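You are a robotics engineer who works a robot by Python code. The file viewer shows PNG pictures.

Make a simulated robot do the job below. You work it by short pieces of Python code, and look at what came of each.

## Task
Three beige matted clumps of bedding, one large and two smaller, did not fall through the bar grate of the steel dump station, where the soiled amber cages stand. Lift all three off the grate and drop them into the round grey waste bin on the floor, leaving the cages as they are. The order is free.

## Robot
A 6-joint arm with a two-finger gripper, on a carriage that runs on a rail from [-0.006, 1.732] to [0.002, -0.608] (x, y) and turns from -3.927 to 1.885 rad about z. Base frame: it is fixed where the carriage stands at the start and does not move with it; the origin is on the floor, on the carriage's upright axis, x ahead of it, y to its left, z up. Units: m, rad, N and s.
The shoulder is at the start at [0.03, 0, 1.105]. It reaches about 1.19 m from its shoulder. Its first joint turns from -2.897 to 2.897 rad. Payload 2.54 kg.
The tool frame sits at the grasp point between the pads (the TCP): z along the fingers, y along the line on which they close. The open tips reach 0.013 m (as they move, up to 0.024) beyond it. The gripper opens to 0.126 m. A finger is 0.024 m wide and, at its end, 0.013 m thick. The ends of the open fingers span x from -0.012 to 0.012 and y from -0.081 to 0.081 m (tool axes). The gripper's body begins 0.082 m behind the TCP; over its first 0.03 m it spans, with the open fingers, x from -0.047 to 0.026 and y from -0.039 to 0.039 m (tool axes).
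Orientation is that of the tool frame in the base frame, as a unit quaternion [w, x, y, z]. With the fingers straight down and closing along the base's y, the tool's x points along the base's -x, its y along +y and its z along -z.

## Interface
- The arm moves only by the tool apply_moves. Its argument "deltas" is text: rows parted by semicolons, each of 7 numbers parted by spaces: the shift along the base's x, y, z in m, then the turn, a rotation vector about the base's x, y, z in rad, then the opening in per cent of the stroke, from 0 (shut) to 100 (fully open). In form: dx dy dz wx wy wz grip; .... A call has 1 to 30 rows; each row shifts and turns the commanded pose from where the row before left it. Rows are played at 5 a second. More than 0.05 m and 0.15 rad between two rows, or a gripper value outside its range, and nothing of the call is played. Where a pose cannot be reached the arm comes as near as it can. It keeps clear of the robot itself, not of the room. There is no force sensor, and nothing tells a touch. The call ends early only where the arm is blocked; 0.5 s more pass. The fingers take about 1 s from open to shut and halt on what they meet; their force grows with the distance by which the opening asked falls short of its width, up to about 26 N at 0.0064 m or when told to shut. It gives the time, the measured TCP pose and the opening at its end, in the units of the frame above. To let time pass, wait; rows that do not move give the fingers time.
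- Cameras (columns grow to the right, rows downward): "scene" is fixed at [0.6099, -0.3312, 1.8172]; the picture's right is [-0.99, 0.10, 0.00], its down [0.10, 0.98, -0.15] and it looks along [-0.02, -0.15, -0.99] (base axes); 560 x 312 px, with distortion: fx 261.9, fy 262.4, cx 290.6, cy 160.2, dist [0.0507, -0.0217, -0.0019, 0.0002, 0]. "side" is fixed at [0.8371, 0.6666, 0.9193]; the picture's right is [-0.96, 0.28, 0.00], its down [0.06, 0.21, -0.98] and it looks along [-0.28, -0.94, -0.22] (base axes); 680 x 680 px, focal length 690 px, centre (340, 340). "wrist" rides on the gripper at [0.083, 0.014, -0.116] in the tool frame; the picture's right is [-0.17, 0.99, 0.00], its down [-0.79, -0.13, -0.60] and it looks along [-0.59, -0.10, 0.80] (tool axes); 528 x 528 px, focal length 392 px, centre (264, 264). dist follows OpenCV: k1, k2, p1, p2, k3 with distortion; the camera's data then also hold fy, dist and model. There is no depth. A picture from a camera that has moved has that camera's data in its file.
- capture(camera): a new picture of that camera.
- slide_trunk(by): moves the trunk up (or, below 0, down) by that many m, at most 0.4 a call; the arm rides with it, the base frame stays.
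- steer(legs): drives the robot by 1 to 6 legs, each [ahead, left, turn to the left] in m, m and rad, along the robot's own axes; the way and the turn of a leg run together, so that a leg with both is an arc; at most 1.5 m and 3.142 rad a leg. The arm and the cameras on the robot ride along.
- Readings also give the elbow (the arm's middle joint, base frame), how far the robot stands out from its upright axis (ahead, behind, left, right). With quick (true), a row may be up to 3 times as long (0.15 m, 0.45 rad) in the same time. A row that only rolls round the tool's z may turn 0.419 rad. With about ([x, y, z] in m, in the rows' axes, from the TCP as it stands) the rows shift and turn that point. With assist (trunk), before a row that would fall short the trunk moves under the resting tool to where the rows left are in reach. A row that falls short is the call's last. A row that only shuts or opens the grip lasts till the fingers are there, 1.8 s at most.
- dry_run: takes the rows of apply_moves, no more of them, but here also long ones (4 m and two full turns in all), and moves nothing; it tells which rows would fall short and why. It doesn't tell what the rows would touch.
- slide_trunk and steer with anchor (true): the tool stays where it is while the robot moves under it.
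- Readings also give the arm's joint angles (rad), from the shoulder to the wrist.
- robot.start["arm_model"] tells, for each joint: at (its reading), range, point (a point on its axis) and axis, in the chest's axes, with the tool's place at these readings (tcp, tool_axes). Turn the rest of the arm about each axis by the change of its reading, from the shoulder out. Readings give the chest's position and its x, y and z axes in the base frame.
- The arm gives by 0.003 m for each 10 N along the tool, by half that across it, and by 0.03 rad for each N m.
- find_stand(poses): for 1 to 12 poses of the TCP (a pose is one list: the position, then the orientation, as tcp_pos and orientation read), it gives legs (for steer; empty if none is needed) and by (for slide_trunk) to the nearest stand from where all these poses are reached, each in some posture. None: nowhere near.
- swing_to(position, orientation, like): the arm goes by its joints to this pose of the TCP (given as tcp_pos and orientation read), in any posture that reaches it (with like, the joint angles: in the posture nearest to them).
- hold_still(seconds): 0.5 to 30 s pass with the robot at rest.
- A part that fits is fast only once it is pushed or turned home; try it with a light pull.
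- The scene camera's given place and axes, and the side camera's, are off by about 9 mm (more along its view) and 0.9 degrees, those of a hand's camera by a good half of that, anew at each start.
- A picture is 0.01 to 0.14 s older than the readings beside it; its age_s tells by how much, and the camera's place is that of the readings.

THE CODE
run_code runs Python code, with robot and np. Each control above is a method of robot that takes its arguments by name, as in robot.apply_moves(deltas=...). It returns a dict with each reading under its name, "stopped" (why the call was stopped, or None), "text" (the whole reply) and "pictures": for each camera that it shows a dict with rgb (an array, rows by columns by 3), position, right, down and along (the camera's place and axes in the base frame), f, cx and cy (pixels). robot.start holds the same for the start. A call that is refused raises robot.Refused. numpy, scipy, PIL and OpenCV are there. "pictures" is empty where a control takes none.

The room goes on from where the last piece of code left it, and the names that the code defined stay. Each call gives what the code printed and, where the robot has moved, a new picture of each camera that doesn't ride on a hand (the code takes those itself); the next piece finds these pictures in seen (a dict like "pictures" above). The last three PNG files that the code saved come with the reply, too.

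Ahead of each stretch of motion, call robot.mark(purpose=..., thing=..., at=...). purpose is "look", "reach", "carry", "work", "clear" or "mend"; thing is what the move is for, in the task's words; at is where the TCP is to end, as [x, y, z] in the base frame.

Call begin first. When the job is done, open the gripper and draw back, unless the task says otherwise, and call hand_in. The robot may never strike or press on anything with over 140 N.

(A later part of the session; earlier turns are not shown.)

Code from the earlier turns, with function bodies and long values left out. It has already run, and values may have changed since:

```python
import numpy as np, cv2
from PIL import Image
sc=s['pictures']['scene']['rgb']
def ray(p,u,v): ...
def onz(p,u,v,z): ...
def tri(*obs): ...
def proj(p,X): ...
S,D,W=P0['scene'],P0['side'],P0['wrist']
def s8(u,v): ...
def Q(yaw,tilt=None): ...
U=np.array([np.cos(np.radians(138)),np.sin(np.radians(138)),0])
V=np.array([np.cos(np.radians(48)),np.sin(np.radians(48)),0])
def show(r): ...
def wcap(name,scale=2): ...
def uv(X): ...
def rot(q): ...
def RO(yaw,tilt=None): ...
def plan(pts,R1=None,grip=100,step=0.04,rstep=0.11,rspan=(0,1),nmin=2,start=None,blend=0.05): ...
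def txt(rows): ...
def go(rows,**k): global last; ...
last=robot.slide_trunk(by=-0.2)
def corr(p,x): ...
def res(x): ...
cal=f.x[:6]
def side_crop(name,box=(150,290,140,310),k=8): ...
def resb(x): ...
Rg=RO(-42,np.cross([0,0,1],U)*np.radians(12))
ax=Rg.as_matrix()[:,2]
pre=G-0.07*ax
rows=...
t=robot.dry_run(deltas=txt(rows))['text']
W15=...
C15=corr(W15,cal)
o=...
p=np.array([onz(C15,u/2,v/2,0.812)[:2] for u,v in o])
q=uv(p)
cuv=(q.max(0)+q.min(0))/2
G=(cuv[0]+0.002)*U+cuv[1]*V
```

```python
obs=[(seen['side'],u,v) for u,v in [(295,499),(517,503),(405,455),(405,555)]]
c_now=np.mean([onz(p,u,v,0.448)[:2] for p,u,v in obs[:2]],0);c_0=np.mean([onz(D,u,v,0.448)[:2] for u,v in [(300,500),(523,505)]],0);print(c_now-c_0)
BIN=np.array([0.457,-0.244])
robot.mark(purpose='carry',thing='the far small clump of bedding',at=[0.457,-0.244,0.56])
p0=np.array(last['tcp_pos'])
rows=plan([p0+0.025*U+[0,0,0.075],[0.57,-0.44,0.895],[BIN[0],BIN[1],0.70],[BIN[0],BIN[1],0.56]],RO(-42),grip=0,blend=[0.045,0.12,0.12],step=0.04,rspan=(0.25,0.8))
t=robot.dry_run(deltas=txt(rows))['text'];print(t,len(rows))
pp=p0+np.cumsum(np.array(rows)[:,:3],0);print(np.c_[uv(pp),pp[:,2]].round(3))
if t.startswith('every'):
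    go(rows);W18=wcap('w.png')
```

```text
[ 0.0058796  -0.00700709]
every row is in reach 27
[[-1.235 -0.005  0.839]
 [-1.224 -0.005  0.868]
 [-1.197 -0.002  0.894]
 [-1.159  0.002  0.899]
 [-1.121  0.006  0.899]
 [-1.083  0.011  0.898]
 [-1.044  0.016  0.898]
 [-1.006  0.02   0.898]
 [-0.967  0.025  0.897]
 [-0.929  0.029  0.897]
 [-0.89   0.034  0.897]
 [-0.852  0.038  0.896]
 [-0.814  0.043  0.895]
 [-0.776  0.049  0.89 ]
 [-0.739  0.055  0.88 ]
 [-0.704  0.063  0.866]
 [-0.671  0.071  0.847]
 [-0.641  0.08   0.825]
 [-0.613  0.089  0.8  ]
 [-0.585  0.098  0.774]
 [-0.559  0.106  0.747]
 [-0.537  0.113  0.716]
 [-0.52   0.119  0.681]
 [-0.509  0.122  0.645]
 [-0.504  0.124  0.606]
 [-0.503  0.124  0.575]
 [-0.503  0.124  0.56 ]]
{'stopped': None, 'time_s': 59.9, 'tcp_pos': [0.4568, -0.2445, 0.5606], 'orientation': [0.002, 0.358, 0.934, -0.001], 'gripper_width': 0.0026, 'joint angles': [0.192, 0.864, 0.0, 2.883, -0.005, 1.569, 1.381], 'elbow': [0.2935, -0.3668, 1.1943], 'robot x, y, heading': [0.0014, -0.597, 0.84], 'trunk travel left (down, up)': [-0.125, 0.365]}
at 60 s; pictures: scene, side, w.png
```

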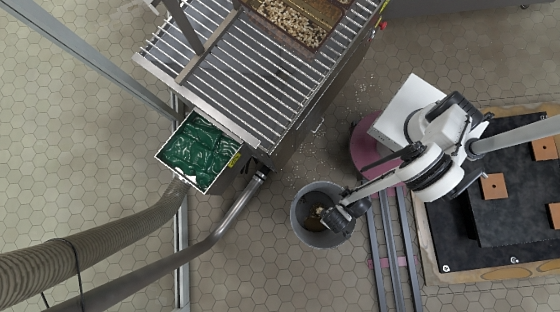

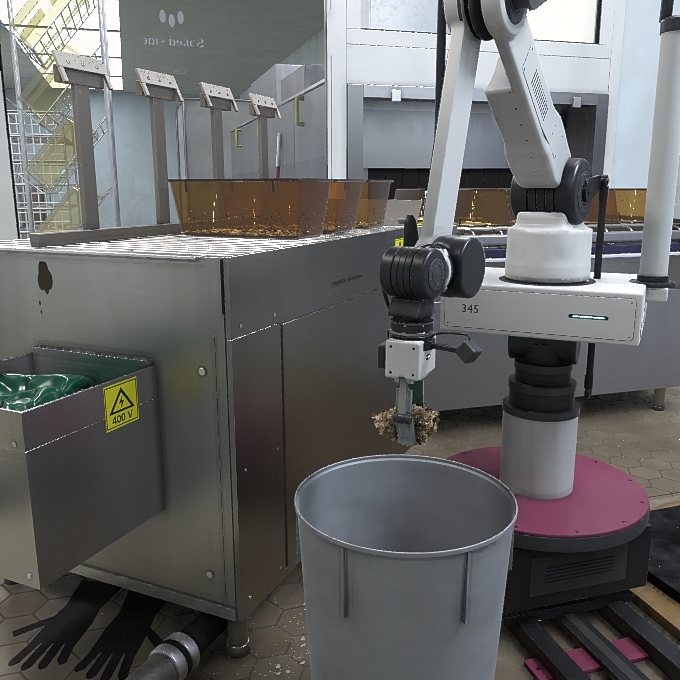

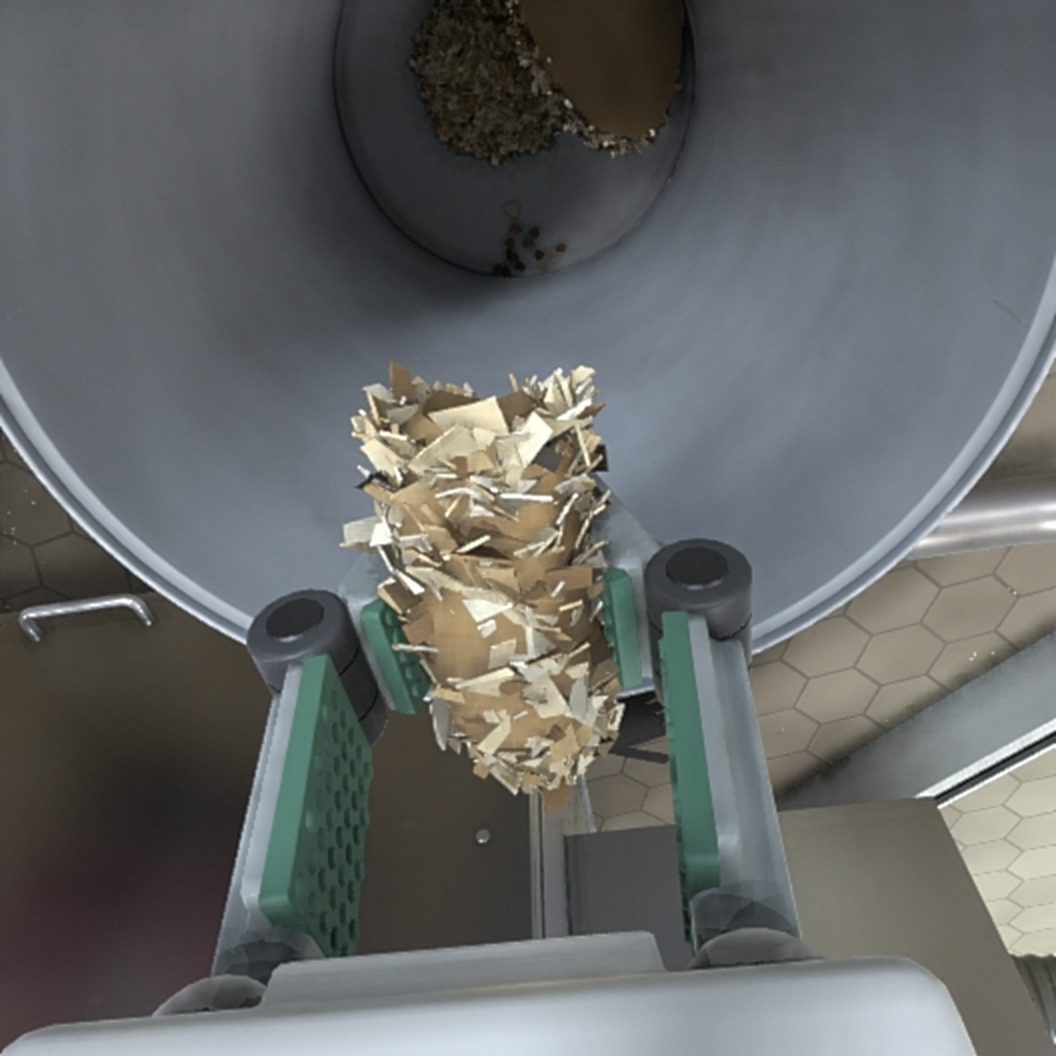

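```python
robot.mark(purpose='clear',thing='the far small clump of bedding',at=[0.44,-0.29,0.76])
go([[0,0,0,0,0,0,100]]);W19=wcap('w0.png')
go(plan([[0.44,-0.29,0.76]],None,grip=100));W20=wcap('w.png')
p=robot.capture(camera='scene')['pictures']['scene']['rgb']
a=np.hstack([sc[0:260,120:400],p[0:260,120:400]])
Image.fromarray(a).resize((a.shape[1]*3,a.shape[0]*3),Image.BICUBIC).save('cmp.png')
```

```text
{'stopped': None, 'time_s': 61.2, 'tcp_pos': [0.4568, -0.2446, 0.5605], 'orientation': [0.001, 0.358, 0.934, -0.001], 'gripper_width': 0.1249, 'joint angles': [0.194, 0.864, 0.0, 2.883, -0.003, 1.571, 1.381], 'elbow': [0.2935, -0.3668, 1.1943], 'robot x, y, heading': [0.0014, -0.597, 0.84], 'trunk travel left (down, up)': [-0.125, 0.365]}
{'stopped': None, 'time_s': 64.0, 'tcp_pos': [0.4417, -0.2881, 0.7614], 'orientation': [0.001, 0.358, 0.934, -0.001], 'gripper_width': 0.1249, 'joint angles': [0.244, 0.354, 0.0, 2.487, -0.003, 1.569, 1.33], 'elbow': [0.1512, -0.486, 1.3238], 'robot x, y, heading': [0.0014, -0.597, 0.84], 'trunk travel left (down, up)': [-0.125, 0.365]}
at 65 s; pictures: scene, side, w0.png, w.png, cmp.png
```

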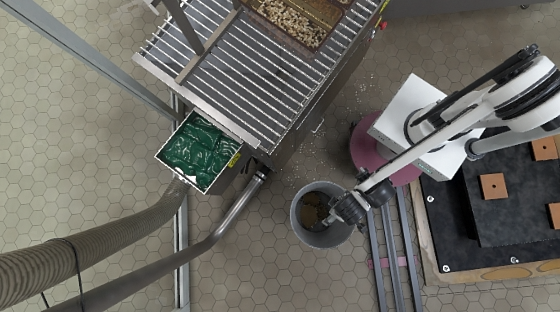

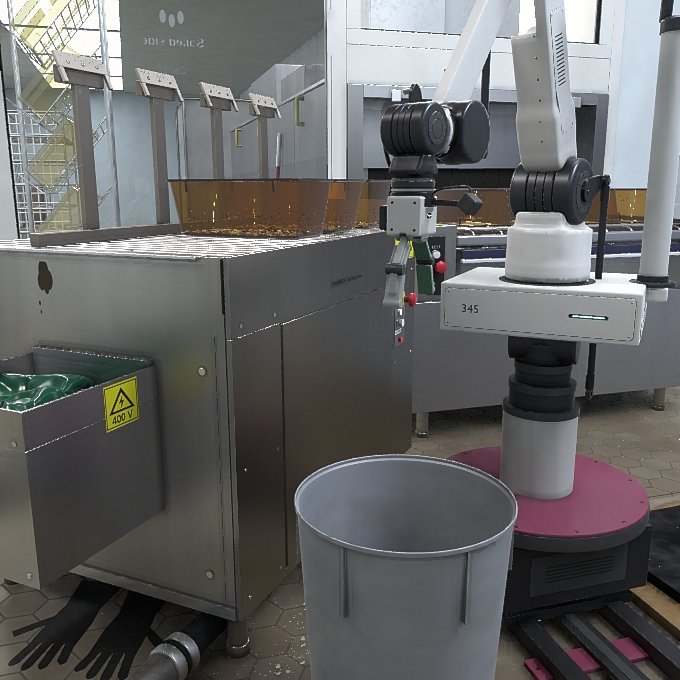

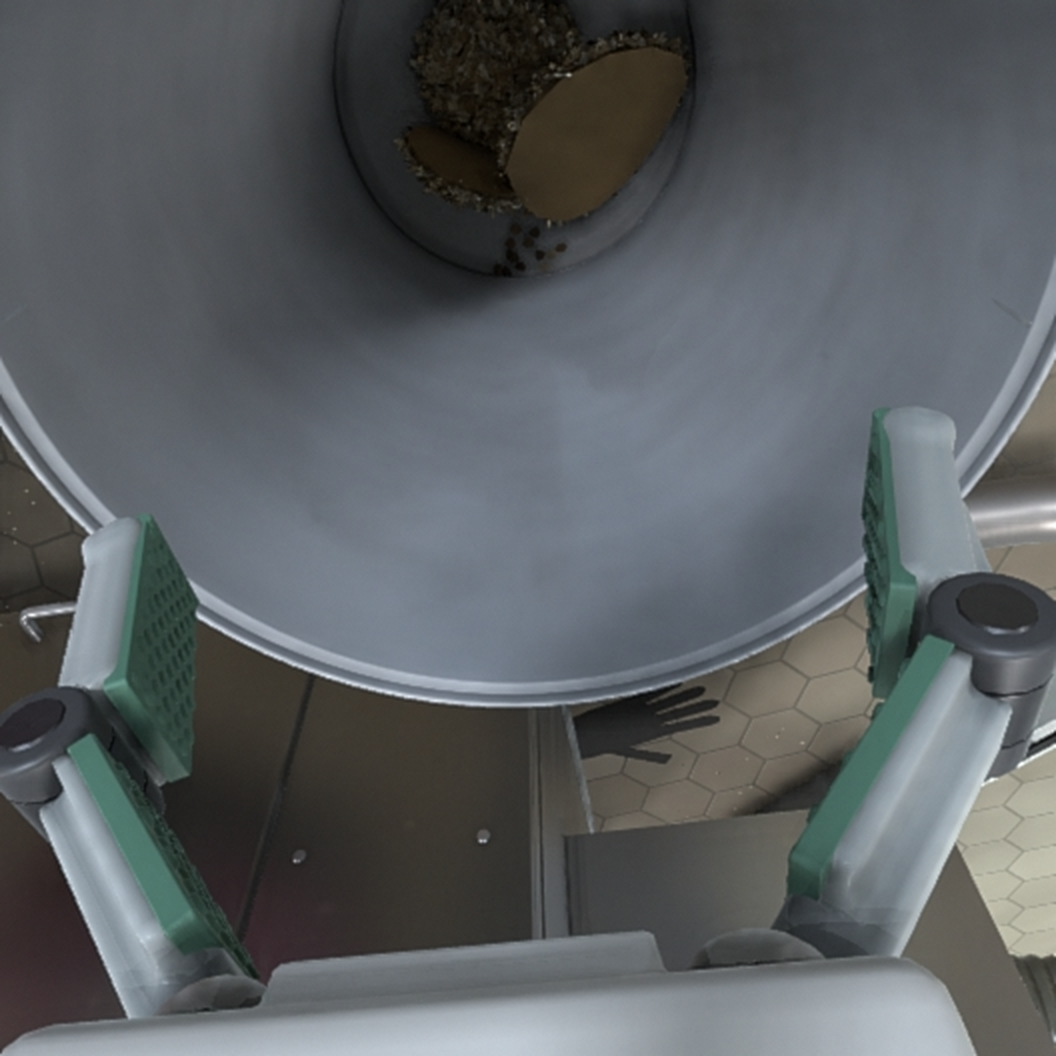

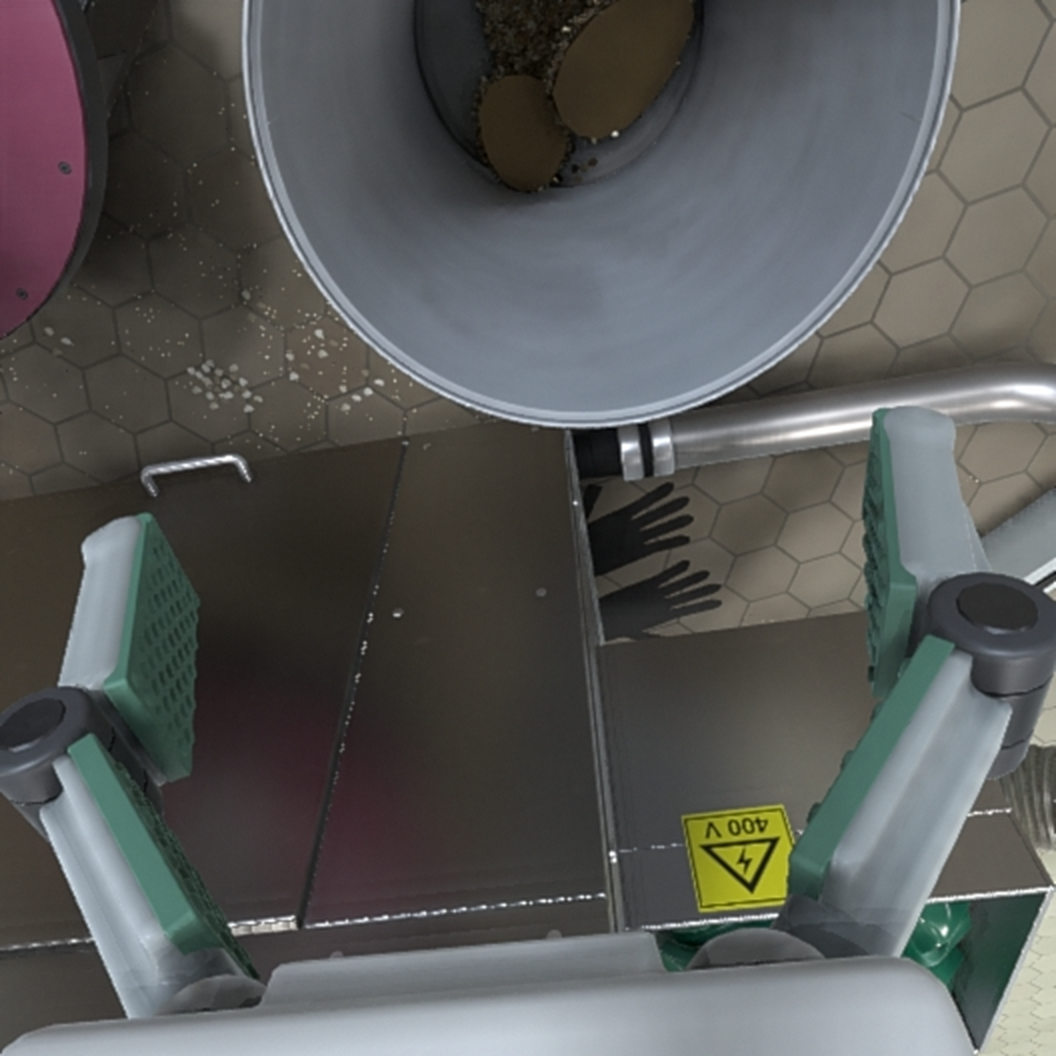

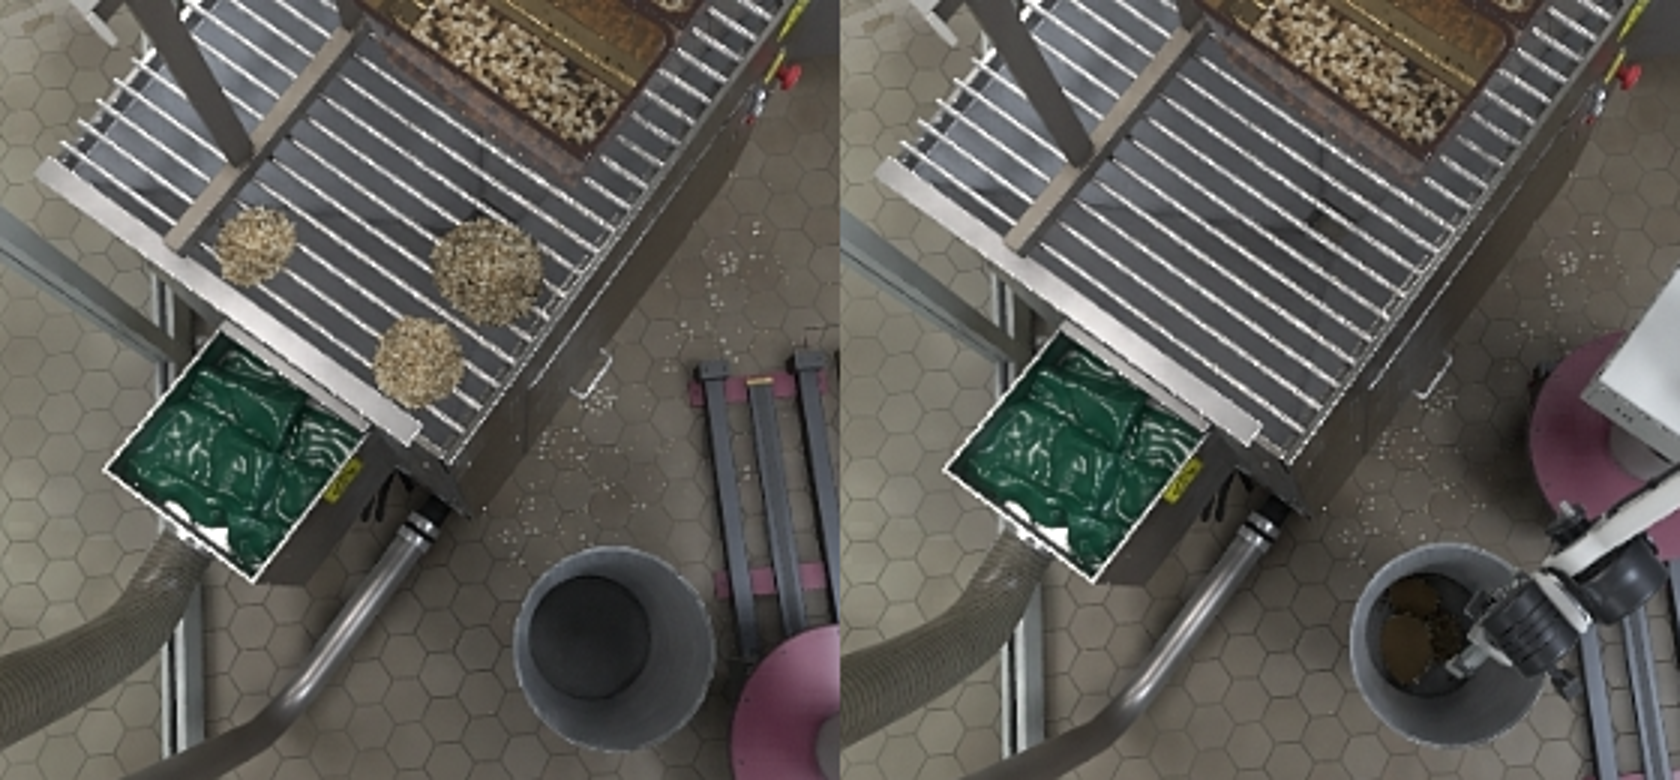

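Request:
hand_in()

```text
Handed in.
```

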